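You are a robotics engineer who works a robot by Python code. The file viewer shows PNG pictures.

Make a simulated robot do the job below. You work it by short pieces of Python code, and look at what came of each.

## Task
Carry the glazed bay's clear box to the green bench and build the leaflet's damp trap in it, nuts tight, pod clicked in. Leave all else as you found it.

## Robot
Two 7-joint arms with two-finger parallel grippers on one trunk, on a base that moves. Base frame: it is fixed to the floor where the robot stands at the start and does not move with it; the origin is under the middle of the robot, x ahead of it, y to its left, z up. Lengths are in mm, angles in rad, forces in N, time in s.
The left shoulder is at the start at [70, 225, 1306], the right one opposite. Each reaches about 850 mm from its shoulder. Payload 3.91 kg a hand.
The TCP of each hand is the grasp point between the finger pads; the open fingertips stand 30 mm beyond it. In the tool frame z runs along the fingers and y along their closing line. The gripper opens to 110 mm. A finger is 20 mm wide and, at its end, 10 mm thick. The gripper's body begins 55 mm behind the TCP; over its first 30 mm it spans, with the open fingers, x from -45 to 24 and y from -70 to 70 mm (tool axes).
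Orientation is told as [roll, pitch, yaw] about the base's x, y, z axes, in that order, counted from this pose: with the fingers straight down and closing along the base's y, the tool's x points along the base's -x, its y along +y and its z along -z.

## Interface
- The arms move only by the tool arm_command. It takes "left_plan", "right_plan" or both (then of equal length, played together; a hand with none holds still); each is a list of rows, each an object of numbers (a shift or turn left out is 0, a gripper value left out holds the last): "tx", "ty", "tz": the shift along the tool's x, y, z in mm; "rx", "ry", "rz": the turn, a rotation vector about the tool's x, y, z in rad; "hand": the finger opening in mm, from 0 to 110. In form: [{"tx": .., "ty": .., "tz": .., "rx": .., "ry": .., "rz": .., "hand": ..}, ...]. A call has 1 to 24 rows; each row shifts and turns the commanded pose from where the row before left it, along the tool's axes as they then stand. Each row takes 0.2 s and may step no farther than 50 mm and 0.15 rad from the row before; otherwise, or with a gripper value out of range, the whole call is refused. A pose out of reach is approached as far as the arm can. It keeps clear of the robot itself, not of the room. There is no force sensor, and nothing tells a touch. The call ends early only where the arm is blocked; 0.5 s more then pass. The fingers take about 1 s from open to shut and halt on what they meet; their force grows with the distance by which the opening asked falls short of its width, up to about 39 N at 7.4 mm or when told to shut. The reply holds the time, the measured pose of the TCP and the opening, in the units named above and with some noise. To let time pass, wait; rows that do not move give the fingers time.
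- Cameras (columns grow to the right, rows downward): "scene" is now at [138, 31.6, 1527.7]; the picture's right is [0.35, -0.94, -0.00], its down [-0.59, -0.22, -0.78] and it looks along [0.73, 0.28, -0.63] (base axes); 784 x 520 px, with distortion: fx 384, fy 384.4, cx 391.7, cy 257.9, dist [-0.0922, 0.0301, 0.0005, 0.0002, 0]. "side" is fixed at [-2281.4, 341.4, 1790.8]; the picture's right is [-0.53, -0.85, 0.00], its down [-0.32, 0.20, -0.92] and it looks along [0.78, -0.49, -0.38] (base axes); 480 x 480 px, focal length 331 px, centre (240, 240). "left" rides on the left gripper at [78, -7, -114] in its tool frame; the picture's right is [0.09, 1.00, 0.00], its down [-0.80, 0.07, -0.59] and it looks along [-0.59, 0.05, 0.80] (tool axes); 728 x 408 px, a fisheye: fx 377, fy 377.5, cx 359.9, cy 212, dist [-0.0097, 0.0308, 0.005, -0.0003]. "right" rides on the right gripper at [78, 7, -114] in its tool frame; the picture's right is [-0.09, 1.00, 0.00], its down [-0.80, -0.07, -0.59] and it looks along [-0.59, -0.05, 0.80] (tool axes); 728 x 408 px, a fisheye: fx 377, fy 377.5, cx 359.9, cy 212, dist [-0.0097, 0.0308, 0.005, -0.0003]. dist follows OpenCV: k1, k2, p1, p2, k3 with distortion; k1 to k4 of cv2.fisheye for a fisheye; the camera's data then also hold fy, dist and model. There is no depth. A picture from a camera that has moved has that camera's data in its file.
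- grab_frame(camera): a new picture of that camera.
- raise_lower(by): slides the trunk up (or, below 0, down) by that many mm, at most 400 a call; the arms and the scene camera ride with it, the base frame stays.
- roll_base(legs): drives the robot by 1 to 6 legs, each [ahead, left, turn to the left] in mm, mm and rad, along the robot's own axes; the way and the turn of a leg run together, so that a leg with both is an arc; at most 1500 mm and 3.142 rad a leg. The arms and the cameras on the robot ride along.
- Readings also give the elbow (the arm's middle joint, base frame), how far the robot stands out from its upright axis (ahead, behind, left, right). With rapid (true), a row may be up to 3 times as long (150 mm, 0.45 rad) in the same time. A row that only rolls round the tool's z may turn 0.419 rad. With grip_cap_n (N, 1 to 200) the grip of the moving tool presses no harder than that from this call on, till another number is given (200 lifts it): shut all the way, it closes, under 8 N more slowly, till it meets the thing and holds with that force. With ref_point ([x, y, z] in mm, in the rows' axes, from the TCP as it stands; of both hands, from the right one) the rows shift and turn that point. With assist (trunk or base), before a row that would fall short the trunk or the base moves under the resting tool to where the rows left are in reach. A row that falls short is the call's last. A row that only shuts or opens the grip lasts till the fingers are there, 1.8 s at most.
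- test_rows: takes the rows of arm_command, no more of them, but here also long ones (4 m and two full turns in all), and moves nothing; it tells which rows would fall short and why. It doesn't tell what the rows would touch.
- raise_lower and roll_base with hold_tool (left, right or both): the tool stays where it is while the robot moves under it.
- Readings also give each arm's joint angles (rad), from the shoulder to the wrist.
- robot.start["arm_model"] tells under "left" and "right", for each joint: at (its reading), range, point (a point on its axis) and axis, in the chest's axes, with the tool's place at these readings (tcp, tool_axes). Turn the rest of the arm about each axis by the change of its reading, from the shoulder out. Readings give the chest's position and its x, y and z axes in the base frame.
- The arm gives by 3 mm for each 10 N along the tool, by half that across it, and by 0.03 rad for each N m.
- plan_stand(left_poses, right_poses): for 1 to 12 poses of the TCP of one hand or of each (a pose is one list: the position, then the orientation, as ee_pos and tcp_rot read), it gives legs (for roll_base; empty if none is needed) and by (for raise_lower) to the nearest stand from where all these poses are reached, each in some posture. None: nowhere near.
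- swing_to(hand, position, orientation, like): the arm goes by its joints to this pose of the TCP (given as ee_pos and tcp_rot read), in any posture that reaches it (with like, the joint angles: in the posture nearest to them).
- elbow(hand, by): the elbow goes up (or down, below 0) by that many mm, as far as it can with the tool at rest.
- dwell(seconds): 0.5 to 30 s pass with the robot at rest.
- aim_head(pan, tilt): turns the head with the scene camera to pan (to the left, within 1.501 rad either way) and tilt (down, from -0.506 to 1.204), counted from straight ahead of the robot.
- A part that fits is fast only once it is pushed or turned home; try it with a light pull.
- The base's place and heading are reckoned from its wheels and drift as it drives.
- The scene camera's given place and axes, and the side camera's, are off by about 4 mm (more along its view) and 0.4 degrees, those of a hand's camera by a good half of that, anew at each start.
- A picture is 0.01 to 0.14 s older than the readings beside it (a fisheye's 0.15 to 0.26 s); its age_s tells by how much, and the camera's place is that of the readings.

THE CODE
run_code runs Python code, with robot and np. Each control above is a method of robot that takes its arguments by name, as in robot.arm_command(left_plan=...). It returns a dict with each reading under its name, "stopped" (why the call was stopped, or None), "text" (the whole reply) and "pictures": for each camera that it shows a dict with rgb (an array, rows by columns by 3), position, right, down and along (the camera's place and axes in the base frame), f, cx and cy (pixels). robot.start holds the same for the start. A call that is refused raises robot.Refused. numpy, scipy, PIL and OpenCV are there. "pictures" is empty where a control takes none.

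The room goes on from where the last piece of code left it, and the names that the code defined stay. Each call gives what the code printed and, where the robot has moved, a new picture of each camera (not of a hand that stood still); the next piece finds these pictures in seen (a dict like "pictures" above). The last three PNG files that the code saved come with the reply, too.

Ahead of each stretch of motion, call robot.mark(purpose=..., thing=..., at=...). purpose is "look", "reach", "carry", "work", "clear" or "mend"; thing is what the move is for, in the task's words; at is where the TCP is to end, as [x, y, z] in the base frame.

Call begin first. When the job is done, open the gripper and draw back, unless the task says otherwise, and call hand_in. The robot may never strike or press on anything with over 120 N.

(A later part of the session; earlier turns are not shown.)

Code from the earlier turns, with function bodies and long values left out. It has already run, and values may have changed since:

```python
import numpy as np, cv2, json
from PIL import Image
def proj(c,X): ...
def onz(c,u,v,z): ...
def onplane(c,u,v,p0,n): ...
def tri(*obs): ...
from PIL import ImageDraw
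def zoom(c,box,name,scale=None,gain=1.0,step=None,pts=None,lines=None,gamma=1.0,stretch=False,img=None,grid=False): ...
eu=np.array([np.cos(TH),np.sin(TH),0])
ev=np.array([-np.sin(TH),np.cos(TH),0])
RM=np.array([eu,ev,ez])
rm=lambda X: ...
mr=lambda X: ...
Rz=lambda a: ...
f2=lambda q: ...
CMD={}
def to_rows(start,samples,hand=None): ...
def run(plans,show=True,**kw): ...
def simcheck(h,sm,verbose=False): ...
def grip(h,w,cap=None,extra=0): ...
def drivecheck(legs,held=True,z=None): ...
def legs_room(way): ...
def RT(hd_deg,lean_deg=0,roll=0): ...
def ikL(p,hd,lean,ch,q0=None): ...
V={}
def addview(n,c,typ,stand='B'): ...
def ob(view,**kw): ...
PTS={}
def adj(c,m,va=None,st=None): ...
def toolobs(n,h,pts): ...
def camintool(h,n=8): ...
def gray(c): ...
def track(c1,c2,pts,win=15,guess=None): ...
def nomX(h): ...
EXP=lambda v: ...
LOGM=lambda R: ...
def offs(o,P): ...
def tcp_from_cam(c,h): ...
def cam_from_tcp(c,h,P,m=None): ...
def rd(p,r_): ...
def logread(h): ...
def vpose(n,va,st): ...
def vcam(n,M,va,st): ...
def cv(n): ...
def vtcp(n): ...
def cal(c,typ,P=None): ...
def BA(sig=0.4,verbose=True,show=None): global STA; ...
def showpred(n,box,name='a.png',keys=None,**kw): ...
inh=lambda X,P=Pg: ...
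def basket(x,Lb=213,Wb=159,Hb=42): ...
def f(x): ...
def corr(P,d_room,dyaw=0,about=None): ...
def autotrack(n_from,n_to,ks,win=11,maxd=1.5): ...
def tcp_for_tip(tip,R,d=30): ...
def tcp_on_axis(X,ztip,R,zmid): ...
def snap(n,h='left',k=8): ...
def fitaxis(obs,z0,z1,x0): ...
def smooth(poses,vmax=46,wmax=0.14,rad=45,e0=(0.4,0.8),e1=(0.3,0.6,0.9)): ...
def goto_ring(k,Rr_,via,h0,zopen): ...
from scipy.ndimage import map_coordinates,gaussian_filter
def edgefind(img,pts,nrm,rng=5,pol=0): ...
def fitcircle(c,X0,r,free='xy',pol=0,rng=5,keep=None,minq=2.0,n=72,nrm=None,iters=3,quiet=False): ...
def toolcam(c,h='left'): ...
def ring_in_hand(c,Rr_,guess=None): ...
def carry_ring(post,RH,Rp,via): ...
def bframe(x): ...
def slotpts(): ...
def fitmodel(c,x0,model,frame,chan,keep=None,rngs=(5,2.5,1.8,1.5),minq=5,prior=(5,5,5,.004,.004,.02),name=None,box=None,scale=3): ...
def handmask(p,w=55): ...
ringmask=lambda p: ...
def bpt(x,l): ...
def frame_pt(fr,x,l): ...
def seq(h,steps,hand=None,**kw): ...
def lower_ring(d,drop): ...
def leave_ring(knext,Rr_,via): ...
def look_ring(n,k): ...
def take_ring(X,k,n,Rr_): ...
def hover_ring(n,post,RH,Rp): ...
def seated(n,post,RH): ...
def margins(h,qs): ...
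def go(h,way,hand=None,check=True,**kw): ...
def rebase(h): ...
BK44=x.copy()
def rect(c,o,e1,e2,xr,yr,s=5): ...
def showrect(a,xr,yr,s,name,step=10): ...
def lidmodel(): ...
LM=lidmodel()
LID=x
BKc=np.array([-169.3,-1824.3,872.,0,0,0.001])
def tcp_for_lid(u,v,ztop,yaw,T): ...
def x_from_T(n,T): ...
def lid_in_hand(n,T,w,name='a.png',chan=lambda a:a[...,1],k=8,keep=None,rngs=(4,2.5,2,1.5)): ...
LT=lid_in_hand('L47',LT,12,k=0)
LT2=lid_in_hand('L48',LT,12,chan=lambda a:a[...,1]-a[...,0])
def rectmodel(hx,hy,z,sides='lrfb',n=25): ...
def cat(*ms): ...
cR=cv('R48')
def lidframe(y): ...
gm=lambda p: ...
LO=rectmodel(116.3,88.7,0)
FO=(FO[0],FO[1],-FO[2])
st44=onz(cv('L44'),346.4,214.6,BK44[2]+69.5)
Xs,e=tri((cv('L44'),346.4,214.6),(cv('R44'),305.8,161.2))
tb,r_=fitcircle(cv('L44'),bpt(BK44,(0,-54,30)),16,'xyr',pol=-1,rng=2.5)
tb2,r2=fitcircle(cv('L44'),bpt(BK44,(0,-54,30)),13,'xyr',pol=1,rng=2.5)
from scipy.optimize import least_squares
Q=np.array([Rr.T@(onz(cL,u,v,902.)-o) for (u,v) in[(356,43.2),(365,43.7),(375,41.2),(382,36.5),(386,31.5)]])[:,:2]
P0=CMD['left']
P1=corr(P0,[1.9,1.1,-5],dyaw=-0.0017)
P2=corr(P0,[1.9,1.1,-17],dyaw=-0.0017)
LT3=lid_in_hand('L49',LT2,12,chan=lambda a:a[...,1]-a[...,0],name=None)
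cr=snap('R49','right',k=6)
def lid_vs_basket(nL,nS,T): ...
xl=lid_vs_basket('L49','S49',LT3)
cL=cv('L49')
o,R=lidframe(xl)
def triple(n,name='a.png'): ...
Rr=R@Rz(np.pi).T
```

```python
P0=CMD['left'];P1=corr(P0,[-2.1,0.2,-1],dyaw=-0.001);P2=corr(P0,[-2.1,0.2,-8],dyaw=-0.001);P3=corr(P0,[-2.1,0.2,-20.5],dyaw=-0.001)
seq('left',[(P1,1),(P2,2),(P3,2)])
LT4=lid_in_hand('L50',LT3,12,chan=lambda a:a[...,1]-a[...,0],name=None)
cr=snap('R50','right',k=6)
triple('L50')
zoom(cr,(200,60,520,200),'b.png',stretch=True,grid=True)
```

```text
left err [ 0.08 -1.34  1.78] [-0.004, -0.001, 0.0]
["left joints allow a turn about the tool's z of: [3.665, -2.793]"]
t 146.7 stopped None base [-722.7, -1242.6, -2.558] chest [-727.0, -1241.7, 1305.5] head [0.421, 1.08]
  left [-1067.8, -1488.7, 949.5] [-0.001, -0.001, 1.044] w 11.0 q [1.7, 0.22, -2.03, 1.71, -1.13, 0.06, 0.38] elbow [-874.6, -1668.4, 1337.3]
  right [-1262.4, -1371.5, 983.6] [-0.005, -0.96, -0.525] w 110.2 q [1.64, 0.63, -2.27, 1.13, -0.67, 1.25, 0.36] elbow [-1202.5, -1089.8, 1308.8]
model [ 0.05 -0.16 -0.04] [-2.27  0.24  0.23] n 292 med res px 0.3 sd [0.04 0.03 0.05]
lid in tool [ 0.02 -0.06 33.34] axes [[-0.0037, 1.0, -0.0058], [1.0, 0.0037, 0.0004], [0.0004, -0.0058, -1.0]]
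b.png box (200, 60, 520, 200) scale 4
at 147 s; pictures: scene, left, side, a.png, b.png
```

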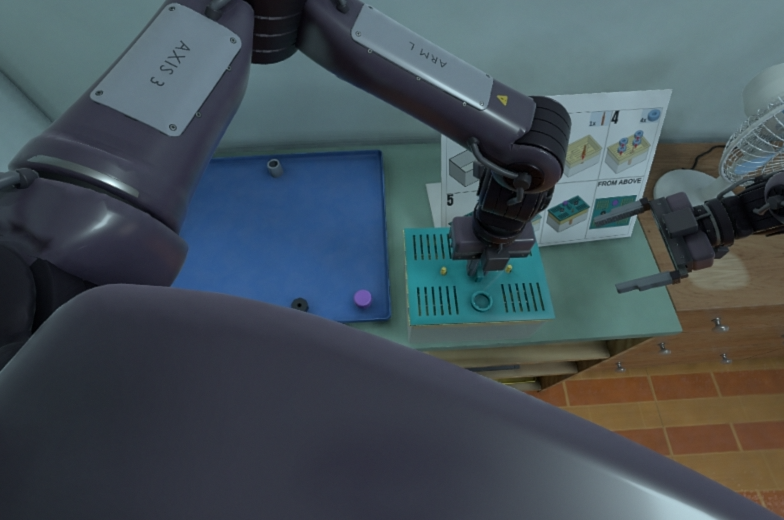

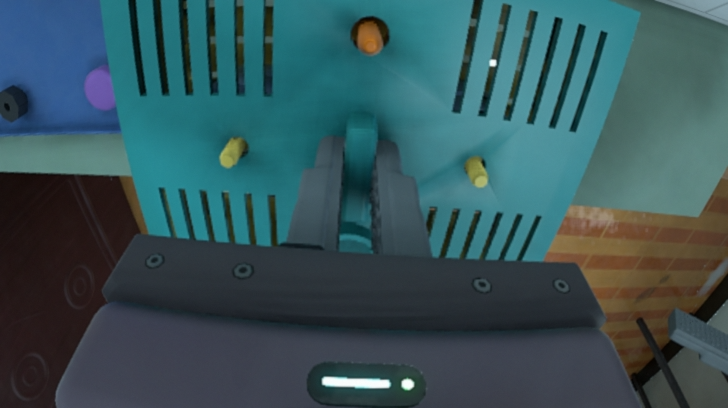

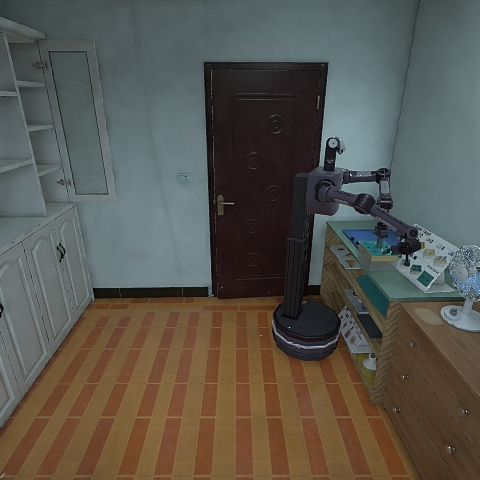

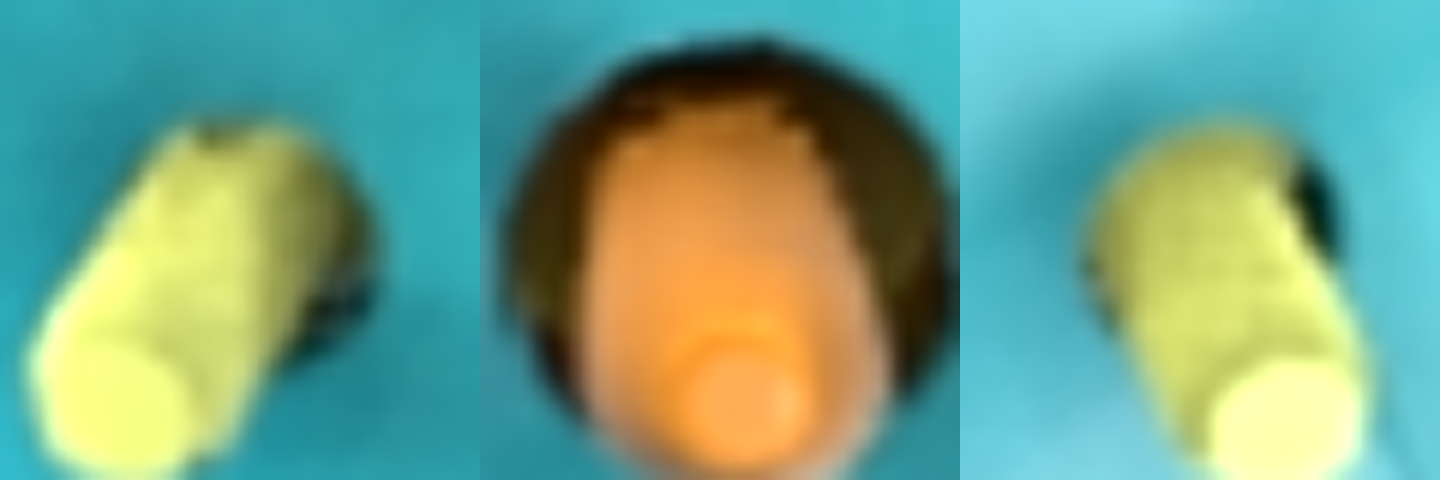

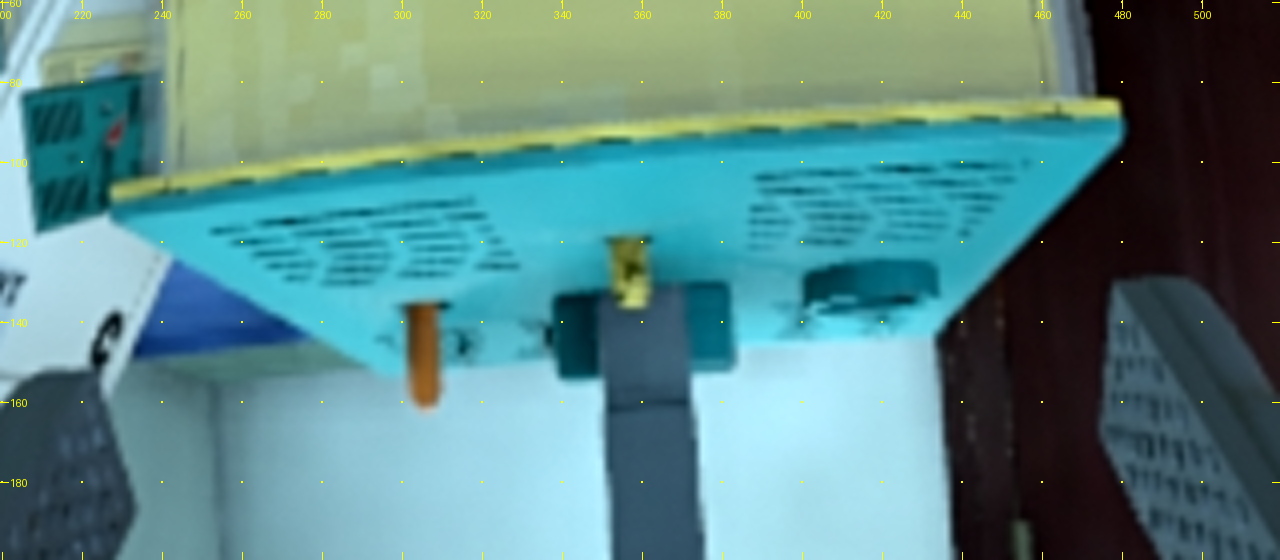

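```python
p,R=CMD['left']
robot.mark(purpose="clear",thing="teal lid",at=(p+[0,0,55]).tolist())
grip('left',40)
LT5=lid_in_hand('L51',LT4,40,chan=lambda a:a[...,1]-a[...,0],name='a.png')
zoom(V['L51'][0],(205,125,265,180),'b.png',stretch=True,grid=True,scale=14)
zoom(V['L51'][0],(450,140,510,195),'c.png',stretch=True,grid=True,scale=14)
```

```text
left width 40.4 stopped None [-1066.7, -1488.6, 950.0] [-0.001, -0.001, 1.044]
model [-0.01  0.11  0.26] [-0.06  0.65 -1.01] n 269 med res px 0.3 sd [0.04 0.03 0.05]
a.png box (0, 0, 728, 270) scale 2
lid in tool [ 0.01  0.05 33.61] axes [[-0.0027, 1.0, -0.0064], [1.0, 0.0027, 0.0003], [0.0004, -0.0064, -1.0]]
b.png box (205, 125, 265, 180) scale 14
c.png box (450, 140, 510, 195) scale 14
at 147 s; pictures: scene, left, side, a.png, b.png, c.png
```

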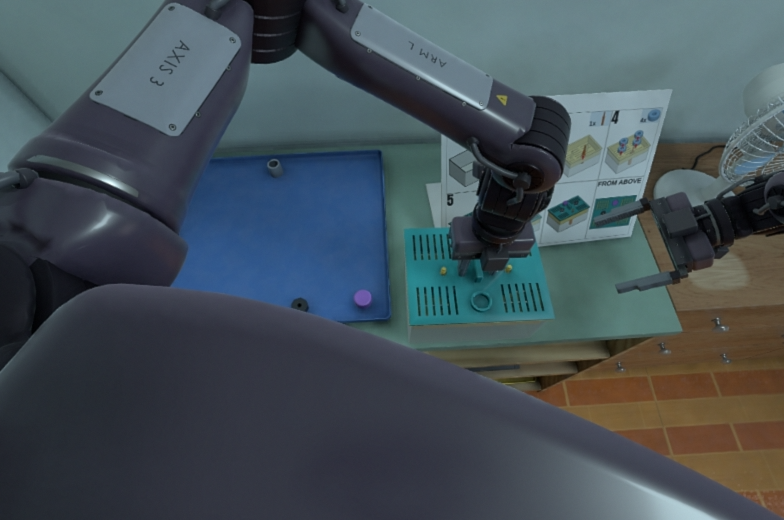

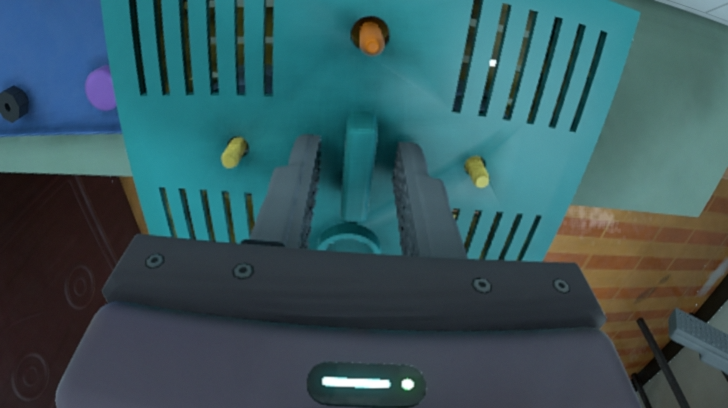

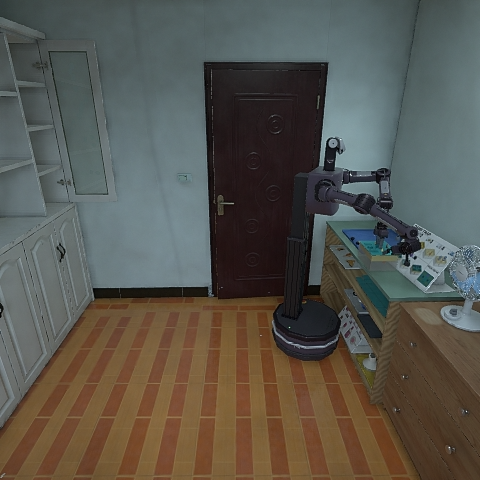

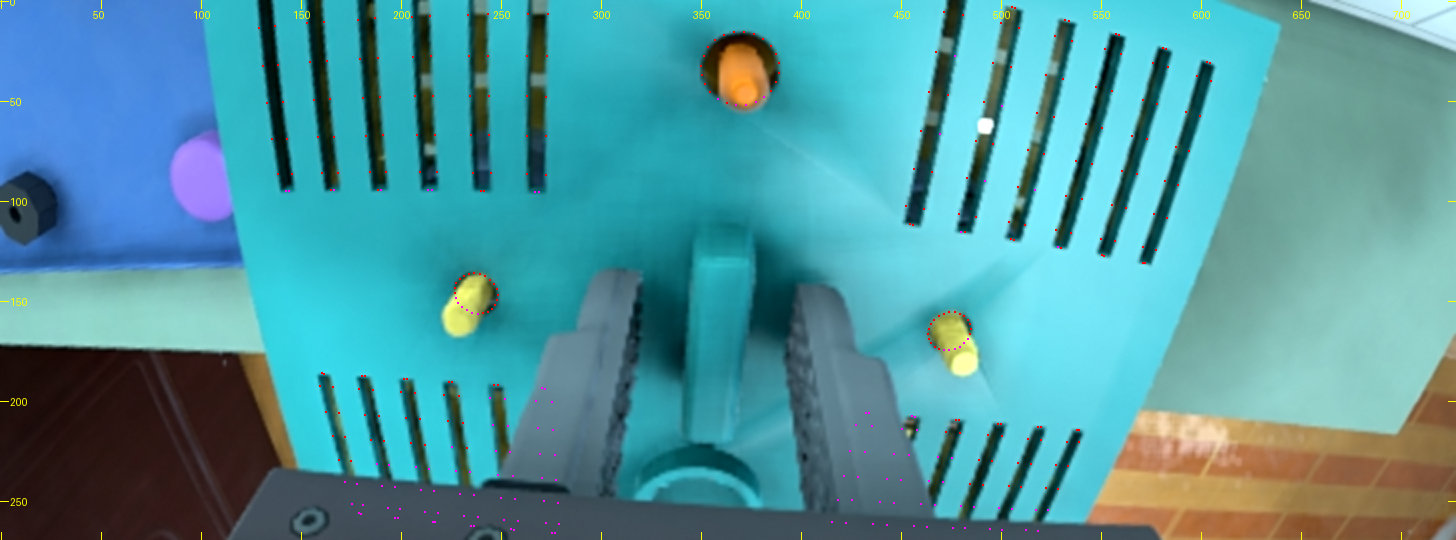

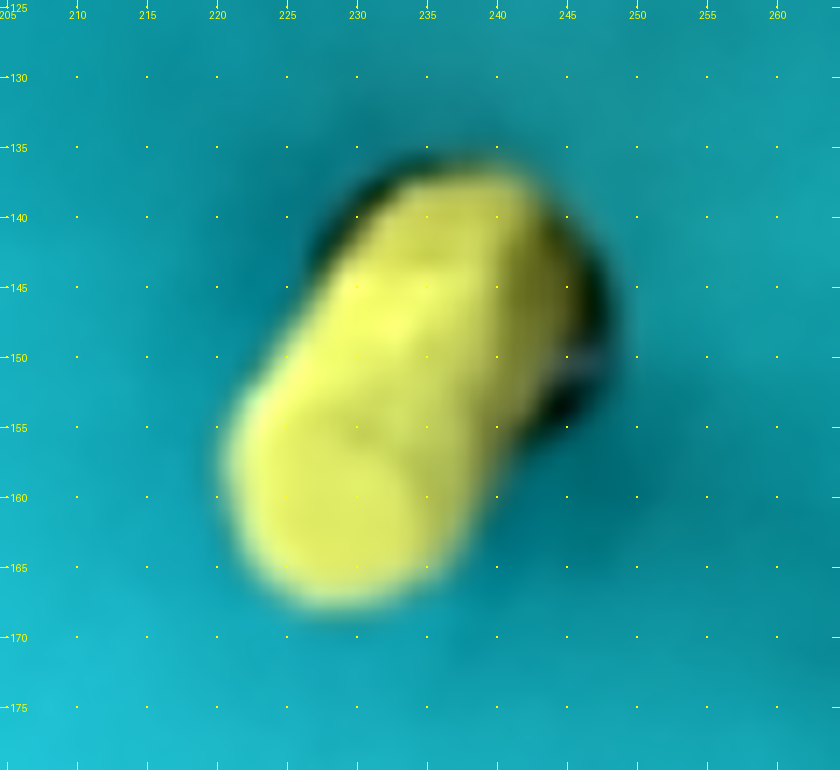

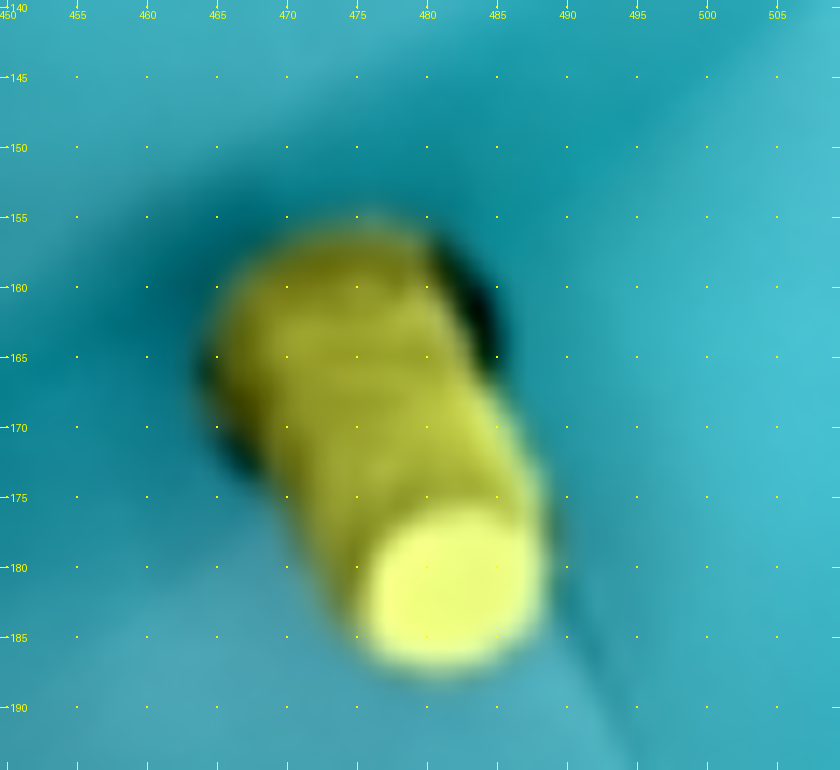

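```python
ct=toolcam(V['L51'][0]);o,R=LT5;Rr=R@Rz(np.pi).T
for dz in(13,14,15):
    a=[Rr.T@(onplane(ct,u,v,o+Rr@np.array([0,0,dz]),Rr[:,2])-o) for (u,v) in[(227.9,162.2),(481.8,181.4)]]
    print(dz,[f2(q[:2]) for q in a],np.linalg.norm(a[0]-a[1]))
print(rm(PTS['nut1']),rm(PTS['nut2']),rm(PTS['pod']))
for n,nm in(('L45','a.png'),('L48','b.png')):
    xr=(-10,280);yr=(1760,1850)
    A=rect(cv(n),mr([0,0,824.]),eu,-ev,xr,yr,5);A=255*(np.clip(A,0,255)/255)**0.6;showrect(A,xr,yr,5,nm)
print([ (n,f2(proj(cv(n),PTS['nut2'])[0])) for n in V if n[0]=='L'])
```

```text
13 [[55.63, 0.86], [-54.98, 0.5]] 110.60710007776207
14 [[55.26, 0.27], [-54.53, -0.09]] 109.79192882288633
15 [[54.9, -0.32], [-54.08, -0.68]] 108.97675756801056
[  145.81 -1810.03   824.1 ] [  238.7  -1800.1    824.26] [   26.9  -1820.66   825.98]
[('L7', [468.89, 170.37]), ('L9', [507.63, -166.7]), ('L14', [201.16, 145.63]), ('L15', [132.61, 249.29]), ('L18', [-3.61, 105.89]), ('L22', [15.73, 95.16]), ('L23', [134.99, -415.02]), ('L24', [83.14, -486.74]), ('L26', [705.59, -301.95]), ('L28', [503.51, -883.13]), ('L30', [868.36, -281.99]), ('L31', [981.11, -297.67]), ('L32', [103.25, -753.06]), ('L33', [869.28, -283.78]), ('L34', [948.51, -287.91]), ('L35', [-137.38, -433.64]), ('L36', [773.74, -233.49]), ('L37', [867.41, -245.64]), ('L38', [874.92, -248.25]), ('L39', [533.44, -105.73]), ('L40', [218.78, 204.47]), ('L41', [765.76, -227.31]), ('L42', [836.17, -240.62]), ('L43', [838.18, -244.42]), ('L44', [721.99, -217.03]), ('L45', [45.65, -142.02]), ('L46', [-25.78, -166.5]), ('L47', [-29.19, -167.42]), ('L48', [-20.27, 105.13]), ('L49', [-30.37, 111.75]), ('L50', [-47.08, 118.73]), ('L51', [-47.54, 118.8])]
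at 147 s; pictures: a.png, b.png
```

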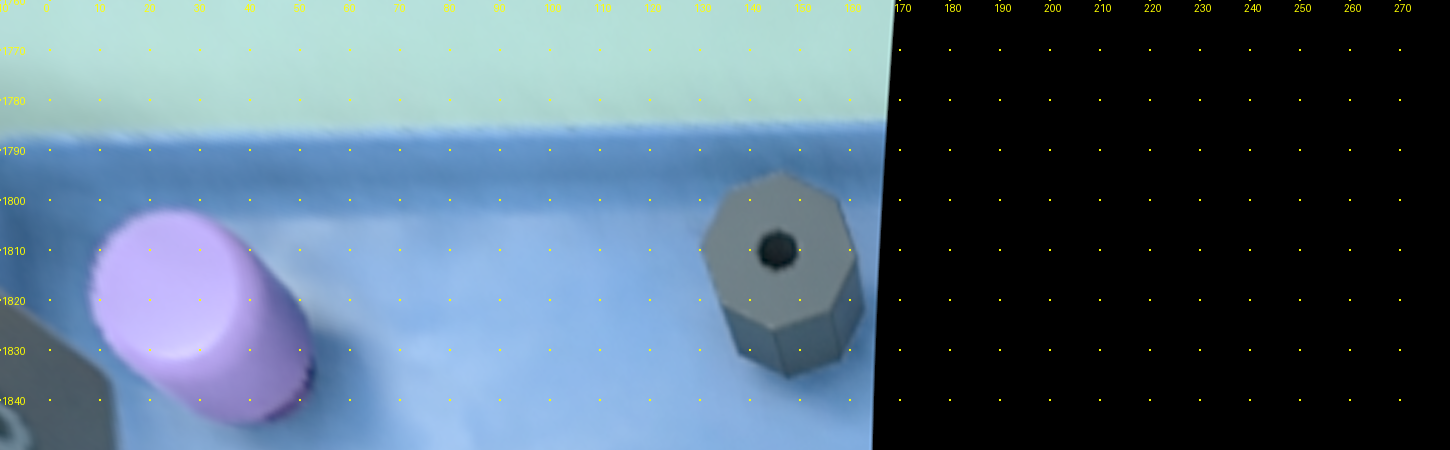

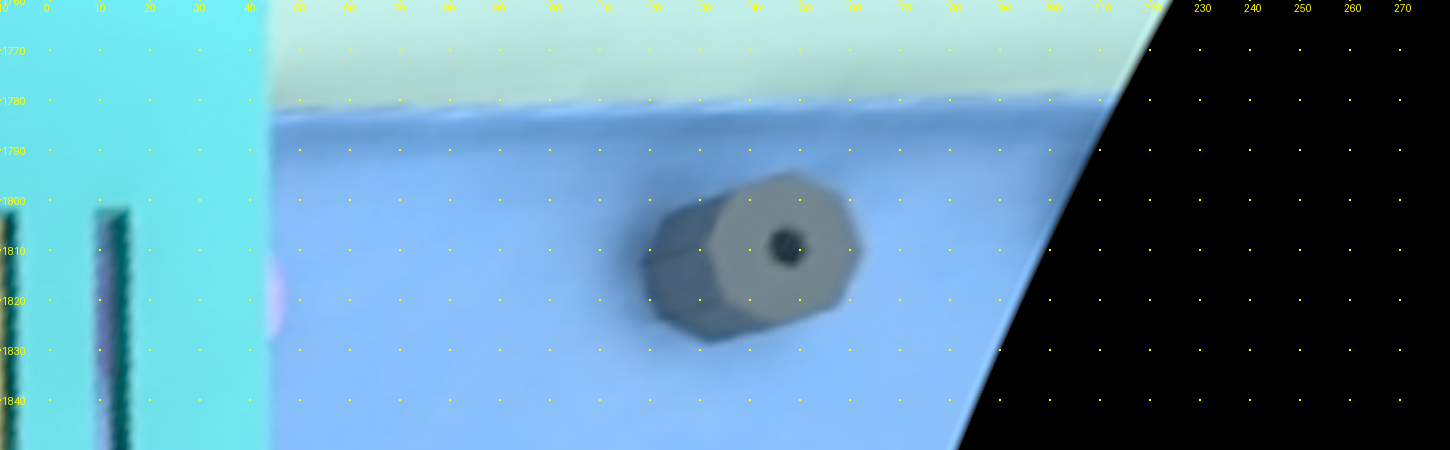

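```python
STUD={'L':np.array([55.25,0.25,14.05]),'R':np.array([-54.5,-0.1,14.05])}
def nutmodel(af=29.0,z=0,hole=4.1):
    P=[];T=[];N=[]
    for k in range(8):
        a=k*np.pi/4;n_=np.array([np.cos(a),np.sin(a),0]);t_=np.array([-np.sin(a),np.cos(a),0])
        for s_ in np.linspace(-4,4,5): P.append(n_*af/2+t_*s_+[0,0,z]);T.append(t_);N.append(n_)
    return tuple(np.array(q,float) for q in(P,T,N))
def fitnut(c,o,R,keep=None,free=(0,1,5,6),af=29.,rngs=(4,2.5,2),name=None,box=None,scale=8,hole=True,quiet=False):
    "top face of an octagonal nut; y=[dx,dy,dz,rx,ry,yaw (own axes),across flats, hole r]"
    img=np.stack([gaussian_filter(c['rgb'][...,k].astype(float),0.6) for k in range(3)],-1)
    y=np.r_[np.zeros(6),af,4.1];free=list(free)+([7] if hole else []);th=np.linspace(0,2*np.pi,24,endpoint=False)
    def pts(y):
        P,T,N=nutmodel(y[6])
        if hole:
            U=np.c_[np.cos(th),np.sin(th),0*th];P=np.r_[P,U*y[7]];T=np.r_[T,np.c_[-U[:,1],U[:,0],0*th]];N=np.r_[N,U]
        Rn=R@EXP(y[3:6]);return o+R@y[:3]+P@Rn.T,T@Rn.T,N@Rn.T
    for rng in rngs:
        P,T,N=pts(y);p=proj(c,P);tg=proj(c,P+T*.2)-p;nn=proj(c,P+N*.2)-p
        N2=np.c_[tg[:,1],-tg[:,0]];N2/=np.linalg.norm(N2,axis=1)[:,None];N2*=np.sign((N2*nn).sum(1))[:,None]
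        q,w=edgefind(img,p,N2,rng,0);m=w>1.2
        if keep is not None: m&=keep(p)
        def f(z):
            yy=y.copy();yy[free]=z;return ((proj(c,pts(yy)[0])-q)*N2).sum(1)[m]
        s=least_squares(f,y[free],loss='cauchy',f_scale=0.4,x_scale=[.05 if i in(3,4,5) else 1 for i in free]);y[free]=s.x
    o2,R2=o+R@y[:3],R@EXP(y[3:6])
    if not quiet: print('nut fit d',y[:3],'rot',np.degrees(y[3:6]),'af',round(y[6],2),'hole r',round(y[7],2),'n',m.sum(),'med',round(float(np.median(np.abs(s.fun))),2))
    if name:
        p=proj(c,pts(y)[0]);ce=p.mean(0);b=box or(int(ce[0]-55),int(ce[1]-55),int(ce[0]+55),int(ce[1]+55));b=(max(b[0],0),max(b[1],0),b[2],b[3])
        zoom(c,b,name,stretch=True,scale=scale,gamma=0.6);I=Image.open(name);d=ImageDraw.Draw(I)
        for (u,v),k in zip(p,m):
            X,Y=(u-b[0]+.5)*scale,(v-b[1]+.5)*scale;d.rectangle([X-1,Y-1,X+1,Y+1],fill=(255,0,0) if k else(255,0,255))
        I.save(name)
    return o2,R2
def yawof(R): a=rm(R[:,0]);return np.degrees(np.arctan2(a[1],a[0]))
N1=fitnut(cv('L45'),PTS['nut1'],RM.T@Rz(np.radians(19.7)),name='a.png');print(rm(N1[0]),yawof(N1[1]))
for yw in(0,15,30):
    N2=fitnut(cv('L14'),PTS['nut2'],RM.T@Rz(np.radians(yw)),name='b.png',box=(170,115,232,177),scale=14,rngs=(2,2,1.5));print(rm(N2[0]),yawof(N2[1]))
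Rn=RT(yawof(N1[1])+90-360,0);X=rm(N1[0]);P0=CMD['left'];X0=rm(P0[0])
way=[(mr([X0[0],X0[1],1000.]),P0[1]),(mr([20,-1880,985.]),RT(-258,0)),(mr([X[0],X[1]-8,915.]),Rn),(mr([X[0],X[1],872.]),Rn)]
sm=smooth([P0]+way);qs=simcheck('left',sm);print(margins('left',qs),len(sm));print(robot.test_rows(left_plan=to_rows(P0,sm))['text'])
```

```text
nut fit d [-0.27  0.09  0.  ] rot [ 0.    0.   -0.55] af 29.29 hole r 4.0 n 63 med 0.14
a.png box (13, 0, 123, 91) scale 8
[  145.52 -1810.04   824.1 ] 19.145061956682582
nut fit d [-0.12 -0.02  0.  ] rot [ 0.    0.   -0.18] af 28.92 hole r 3.98 n 63 med 0.14
b.png box (170, 115, 232, 177) scale 14
[  238.58 -1800.12   824.26] -0.18082717380275834
nut fit d [-0.12  0.01  0.  ] rot [  0.     0.   -15.13] af 28.94 hole r 3.98 n 63 med 0.14
b.png box (170, 115, 232, 177) scale 14
[  238.59 -1800.12   824.26] -0.13472201178994553
nut fit d [-0.13  0.03  0.  ] rot [ 0.    0.   14.89] af 28.94 hole r 3.98 n 62 med 0.15
b.png box (170, 115, 232, 177) scale 14
[  238.58 -1800.13   824.26] 44.89399183421776
left sim end [1.67, 1.28, -2.43, 2.21, -0.9, -0.4, 0.0] miss 0.0 clear (36, 'bench', 26) elbow [ -585.5  -1756.18  1301.79]
[1.1  0.63 0.14 0.24 0.28 1.61 2.61] 12
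every row is in reach
at 147 s; pictures: scene, side, a.png, b.png
```

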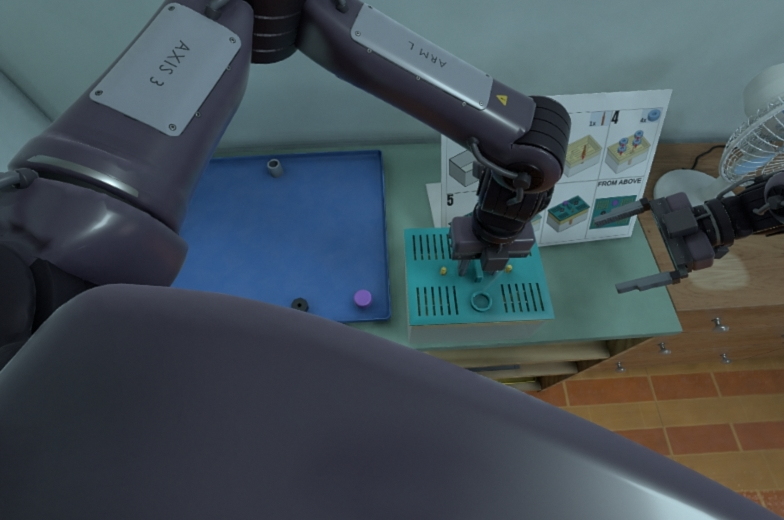

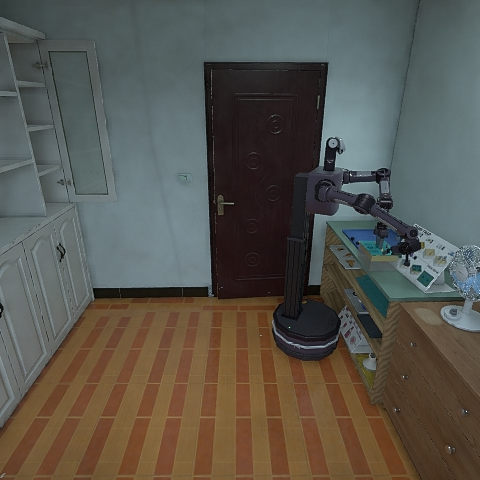

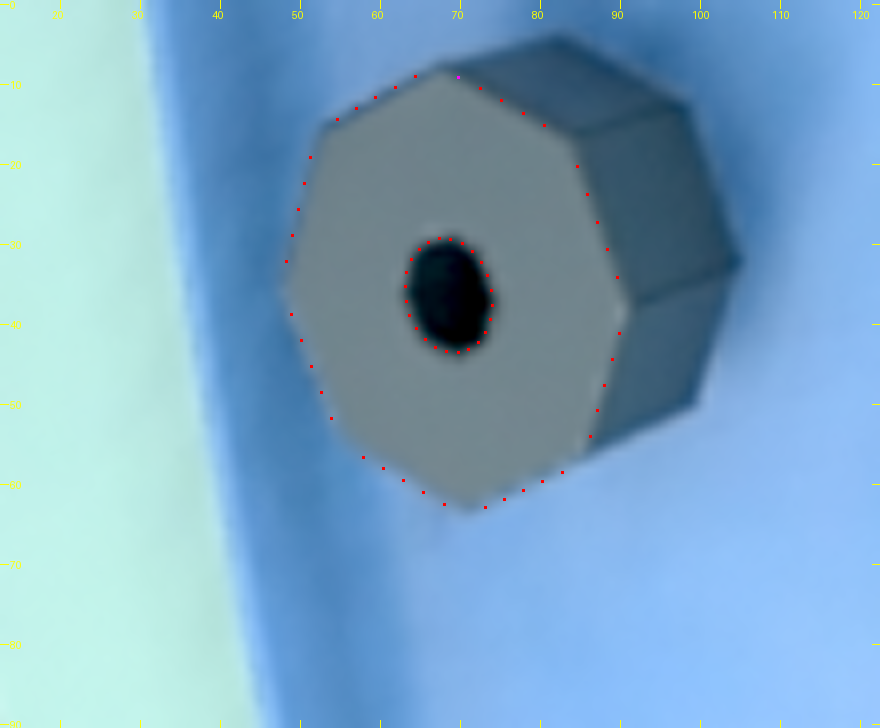

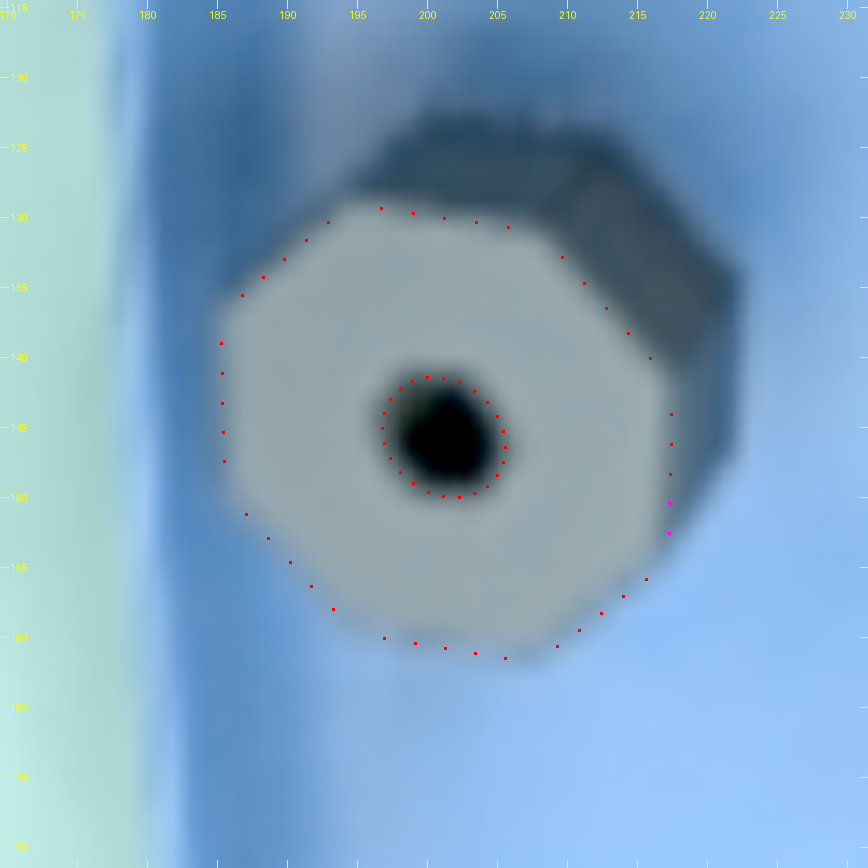

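```python
robot.mark(purpose="reach",thing="black nut",at=mr([X[0],X[1],839.]).tolist())
go('left',way,hand=lambda sm:[40,40]+list(np.linspace(40,46,len(sm)-2)))
snap('L52',k=8)
N1b=fitnut(cv('L52'),N1[0],N1[1],free=(0,1,2,5),af=29.1,name='a.png',keep=lambda p:handmask(p,46)|(np.abs(p[:,0]-358)<45))
Pv=vtcp('L52');print('nut in tool',Pv[1].T@(N1b[0]-Pv[0]),'room d',rm(N1b[0]-Pv[0]),'yaw nut',yawof(N1b[1]),'tool x yaw',yawof(Pv[1]))
```

```text
left sim end [1.67, 1.28, -2.43, 2.21, -0.9, -0.4, 0.0] miss 0.0 clear (36, 'bench', 26) elbow [ -585.5  -1756.18  1301.79]
margins [1.1  0.63 0.14 0.24 0.28 1.61 2.61]
left err [-1.52 -1.02 -0.9 ] [-0.001, 0.001, -0.005]
["left joints allow a turn about the tool's z of: [2.967, -2.967]"]
t 150.8 stopped None base [-722.7, -1242.6, -2.558] chest [-725.5, -1244.2, 1304.0] head [0.421, 1.08]
  left [-791.0, -1636.3, 871.1] [0.001, 0.001, 1.37] w 45.3 q [1.49, 1.33, -2.21, 2.22, -0.98, -0.43, -0.02] elbow [-569.2, -1753.9, 1284.2]
  right [-1261.0, -1374.0, 983.1] [-0.003, -0.958, -0.526] w 110.2 q [1.64, 0.63, -2.27, 1.13, -0.67, 1.26, 0.36] elbow [-1205.8, -1090.8, 1306.4]
nut fit d [0.32 0.92 0.88] rot [ 0.    0.   -0.55] af 29.1 hole r 4.17 n 62 med 0.31
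a.png box (299, 88, 409, 198) scale 8
nut in tool [-2.07 -1.11 47.85] room d [  0.35   2.32 -47.85] yaw nut 18.59035577665923 tool x yaw -71.11134269612707
at 151 s; pictures: scene, left, side, a.png
```

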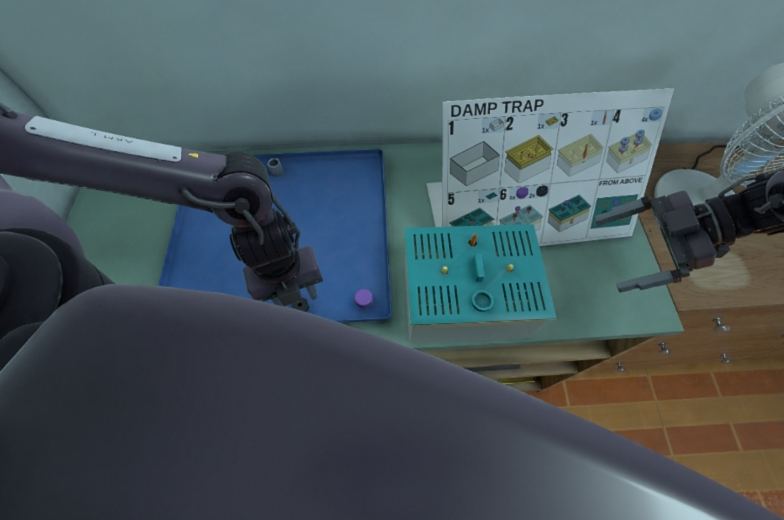

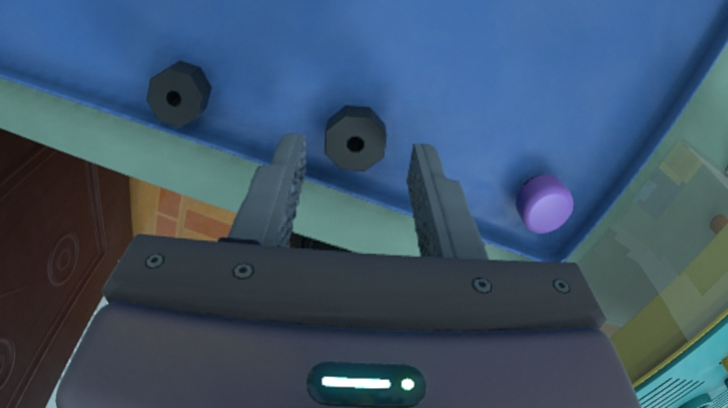

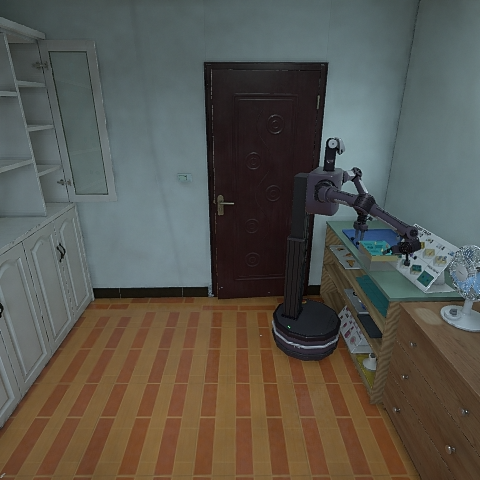

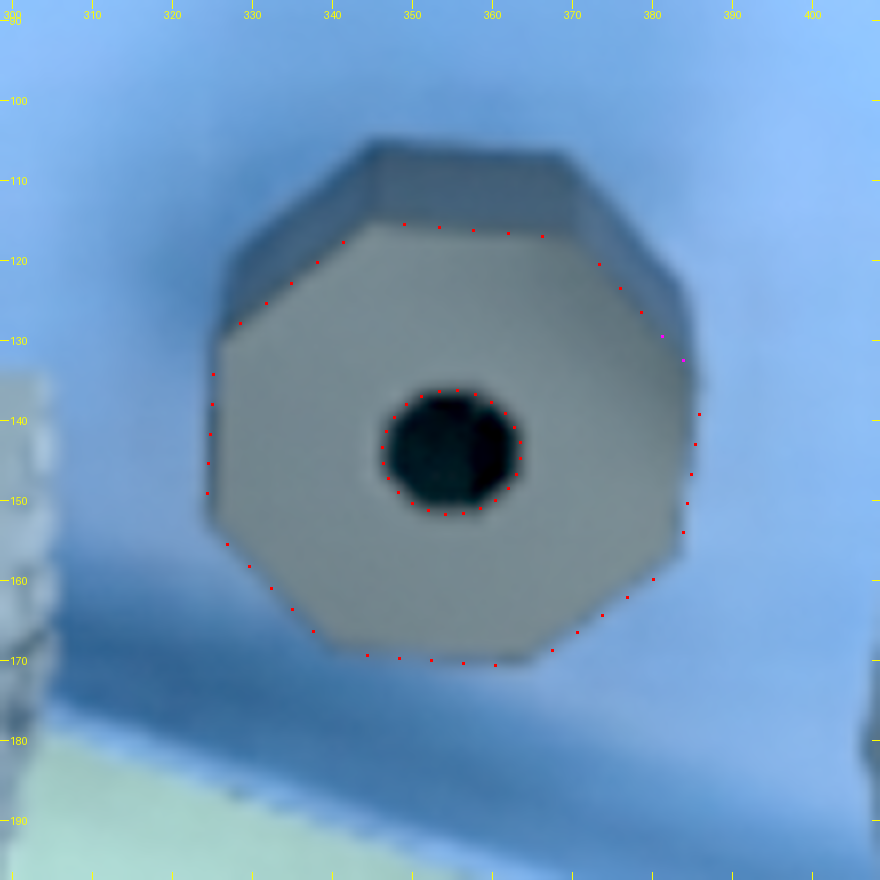

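```python
P0=CMD['left'];P1=corr(P0,[0.35,2.4,-33.5],dyaw=-0.002)
go('left',[P1],hand=lambda sm:list(np.linspace(46,40,len(sm))))
snap('L53',k=8)
def nut_in_hand(n,T,free=(0,1,2,5),name='a.png',af=29.1,keep=None,**kw):
    ct=toolcam(V[n][0]);T2=fitnut(ct,T[0],T[1],free=free,af=af,name=name,keep=keep,**kw)
    a=T2[1][:,0];print('nut top in tool',T2[0],'yaw in tool',round(np.degrees(np.arctan2(a[1],a[0])),2),'axis',np.round(T2[1][:,2],4).tolist());return T2
NT=(np.array([0,0,15.]),np.diag([1.,-1,-1]))
NT=nut_in_hand('L53',NT,rngs=(7,4,2.5,2))
Pv=vtcp('L53');print(rm(Pv[0]))
```

```text
left sim end [1.41, 1.25, -2.24, 2.13, -0.85, -0.45, -0.06] miss 0.1 clear (3, 'bench', 26) elbow [ -589.62 -1758.51  1274.5 ]
margins [1.49 1.25 0.32 0.31 0.51 1.56 2.95]
left err [-2.34 -3.31  0.5 ] [-0.002, -0.004, -0.005]
["left joints allow a turn about the tool's z of: [2.967, -3.142]"]
t 152.3 stopped None base [-722.7, -1242.6, -2.558] chest [-725.3, -1244.2, 1304.0] head [0.421, 1.08]
  left [-790.3, -1636.7, 839.0] [-0.004, 0.001, 1.368] w 41.1 q [1.4, 1.27, -2.23, 2.14, -0.86, -0.45, -0.06] elbow [-589.0, -1755.5, 1272.3]
  right [-1260.8, -1374.0, 983.2] [-0.003, -0.958, -0.526] w 110.2 q [1.64, 0.63, -2.27, 1.13, -0.67, 1.26, 0.36] elbow [-1203.6, -1090.7, 1309.7]
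nut fit d [-1.25  0.26 -2.33] rot [0.   0.   0.93] af 29.1 hole r 4.23 n 63 med 0.23
a.png box (301, 119, 411, 229) scale 8
nut top in tool [-1.25 -0.26 17.33] yaw in tool -0.93 axis [0.0, 0.0, -1.0]
[  146.09 -1809.03   839.52]
at 152 s; pictures: scene, left, side, a.png
```

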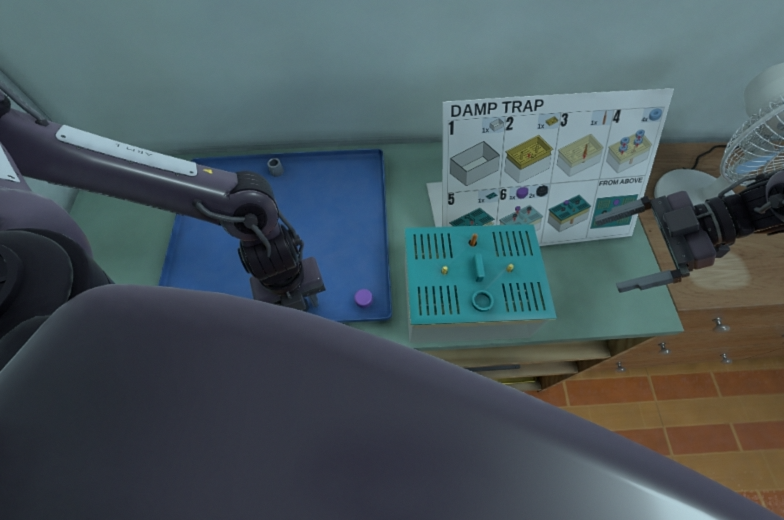

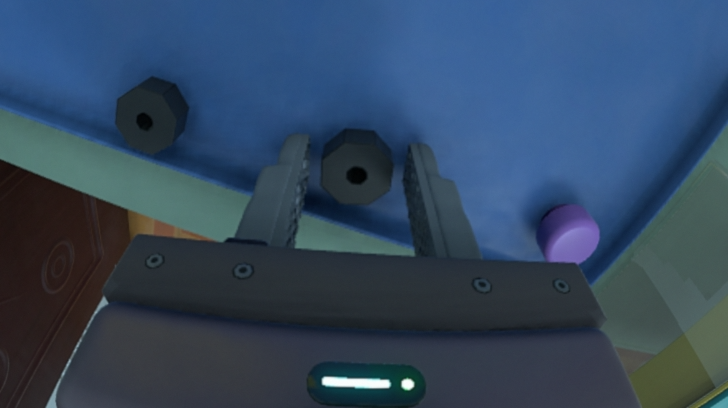

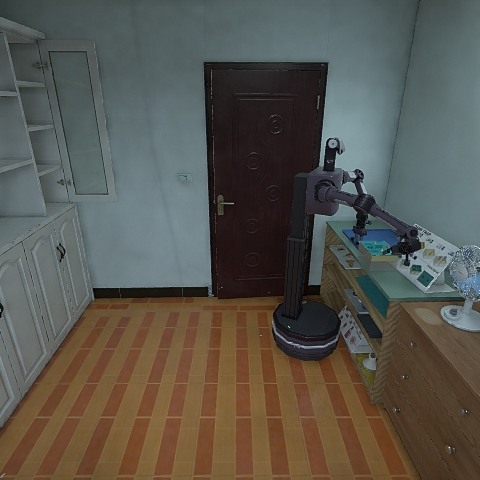

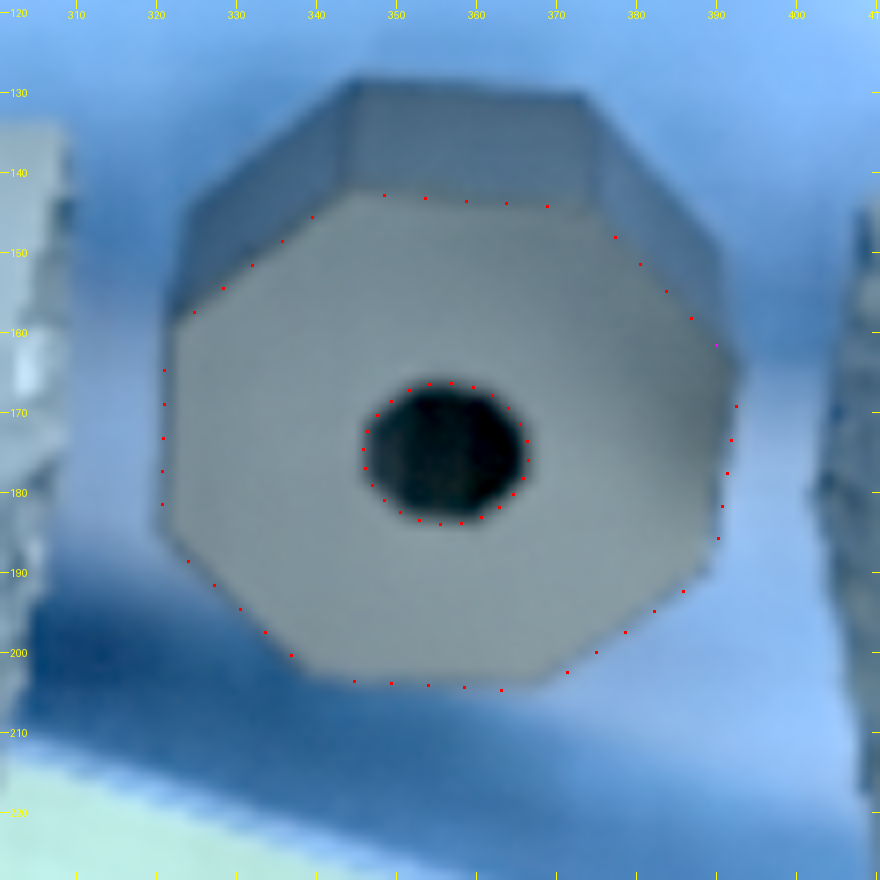

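```python
def cam_in_frame(c,T):
    "camera (given in tool frame) expressed in the frame T (given in tool frame)"
    d=dict(c);d['position']=T[1].T@(np.array(c['position'])-T[0])
    for k in('right','down','along'): d[k]=T[1].T@np.array(c[k])
    return d
T45=lid_in_hand('L45',(np.array([-1.11,-1.67,75.78]),LT[1]),42,k=0,name=None)
T46=lid_in_hand('L46',(np.array([-0.32,-0.85,34.93]),LT[1]),30,k=0,name=None)
c45=cam_in_frame(toolcam(V['L45'][0]),T45);c46=cam_in_frame(toolcam(V['L46'][0]),T46)
o,R=bframe(LID);n0=(R.T@(N1[0]-o),R.T@N1[1])
a=fitnut(c45,*n0);b=fitnut(c46,*n0,keep=lambda p:p[:,0]>4)
X,e=tri((c45,*proj(c45,a[0])[0]),(c46,*proj(c46,b[0])[0]));print('nut top rel lid top',X,e)
a=fitnut(c45,X,a[1]);b=fitnut(c46,X,b[1],keep=lambda p:p[:,0]>4)
# L52/L53 with both nuts
for n in('L52','L53'):
    a=fitnut(cv(n),N1[0],N1[1],rngs=(7,4,2.5,2));b=fitnut(cv(n),N2[0],N2[1],rngs=(7,4,2.5,2));print(n,'nut distance at z=824.1',np.linalg.norm(a[0]-b[0]),rm(cv(n)['position']))
for n in('L14','L18','L22','L40'):
    try:
        a=fitnut(cv(n),N1[0],N1[1],rngs=(3,2.5,2));b=fitnut(cv(n),N2[0],N2[1],rngs=(3,2.5,2),keep=lambda p:p[:,0]>4);print(n,'nut distance at z=824.1',np.linalg.norm(a[0]-b[0]),rm(cv(n)['position']))
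    except Exception as e: print(n,e)
```

```text
model [0. 0. 0.] [ 1.82 -2.46 -7.04] n 318 med res px 0.21 sd [0.04 0.03 0.06]
lid in tool [-1.11 -1.67 75.78] axes [[0.0023, 1.0, -0.0017], [1.0, -0.0023, 0.0038], [0.0037, -0.0017, -1.0]]
model [-0. -0.  0.] [2.28 0.   0.42] n 311 med res px 0.23 sd [0.03 0.03 0.05]
lid in tool [-0.32 -0.85 34.93] axes [[-0.0052, 1.0, -0.0042], [1.0, 0.0052, 0.0042], [0.0042, -0.0041, -1.0]]
nut fit d [ 0. -0.  0.] rot [0. 0. 0.] af 29.29 hole r 4.0 n 63 med 0.14
nut fit d [-0.02 -0.1   0.  ] rot [0.   0.   0.15] af 29.11 hole r 4.01 n 51 med 0.17
nut top rel lid top [-159.06   53.52   15.67] [0.01 0.01]
nut fit d [ 0.01 -0.    0.  ] rot [0. 0. 0.] af 29.35 hole r 4.01 n 63 med 0.14
nut fit d [-0.01  0.    0.  ] rot [ 0.  0. -0.] af 29.18 hole r 4.02 n 51 med 0.17
nut fit d [0.32 1.34 0.  ] rot [ 0.    0.   -1.01] af 29.37 hole r 4.19 n 62 med 0.25
nut fit d [0.86 1.38 0.  ] rot [ 0.    0.   -0.59] af 29.49 hole r 4.02 n 63 med 0.13
L52 nut distance at z=824.1 93.37738516440615 [  175.96 -1883.76   988.39]
nut fit d [1.22 0.87 0.  ] rot [0.   0.   0.21] af 28.62 hole r 4.17 n 63 med 0.22
nut fit d [0.58 1.3  0.  ] rot [ 0.    0.   -0.35] af 29.02 hole r 3.97 n 63 med 0.16
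L53 nut distance at z=824.1 92.21893772762417 [  176.61 -1881.52   955.08]
nut fit d [0.5  0.04 0.  ] rot [ 0.    0.   -3.72] af 29.12 hole r 3.83 n 55 med 0.11
nut fit d [-0.01 -0.01  0.  ] rot [0.   0.   0.22] af 28.96 hole r 3.98 n 63 med 0.15
L14 nut distance at z=824.1 93.09278589911735 [  392.24 -1899.87  1088.48]
nut fit d [ 0.74 -0.2   0.  ] rot [ 0.    0.   -0.85] af 29.3 hole r 3.8 n 62 med 0.08
nut fit d [-7.83 17.38  0.  ] rot [0.   0.   3.41] af -5.97 hole r 3.47 n 32 med 0.35
L18 nut distance at z=824.1 76.30919083650195 [ -105.24 -1898.88  1081.41]
nut fit d [0.03 0.05 0.  ] rot [ 0.    0.   -1.53] af 29.44 hole r 3.72 n 62 med 0.08
nut fit d [-0.12  0.51  0.  ] rot [ 0.    0.   -1.86] af 29.22 hole r 3.52 n 61 med 0.16
L22 nut distance at z=824.1 93.14088047945232 [ -109.4  -1898.    1112.56]
nut fit d [-2.78 -1.53  0.  ] rot [0.   0.   3.49] af 27.55 hole r 7.96 n 16 med 0.1
nut fit d [ 2.17 -1.36  0.  ] rot [  0.    0.  -35.4] af 26.6 hole r 5.29 n 10 med 0.09
L40 nut distance at z=824.1 98.51559518608346 [  420.64 -1732.65   989.2 ]
at 152 s; pictures: none, as the robot has not moved
```

```python
P0=CMD['left'];P1=(P0[0]+P0[1]@np.array([-1.0,0,1.2]),P0[1]@EXP(np.array([0,0,-0.008])))
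rows=to_rows(P0,[P1],34)+[{'hand':0.0}]
r=run({'left':(rows,[P1])},grip_cap_n=30)
snap('L54',k=8)
NT=nut_in_hand('L54',NT,af=29.1,keep=lambda p:np.abs(p[:,0]-356)<31)
```

```text
left err [-0.24 -2.59  1.3 ] [-0.005, 0.001, -0.003]
["left joints allow a turn about the tool's z of: [2.967, -3.142]"]
t 153.7 stopped None base [-722.7, -1242.6, -2.558] chest [-725.4, -1244.1, 1304.0] head [0.421, 1.08]
  left [-788.0, -1635.0, 838.6] [0.0, 0.005, 1.378] w 28.8 q [1.4, 1.27, -2.23, 2.14, -0.85, -0.46, -0.06] elbow [-584.8, -1758.0, 1274.7]
  right [-1260.9, -1373.9, 983.2] [-0.003, -0.958, -0.526] w 110.2 q [1.64, 0.63, -2.27, 1.13, -0.67, 1.26, 0.36] elbow [-1202.6, -1090.1, 1305.7]
nut fit d [ 0.47 -0.54  0.44] rot [ 0.    0.   -2.47] af 29.1 hole r 4.27 n 50 med 0.23
a.png box (302, 119, 412, 229) scale 8
nut top in tool [-0.77  0.28 16.89] yaw in tool 1.54 axis [0.0, 0.0, -1.0]
at 154 s; pictures: scene, left, side, a.png
```

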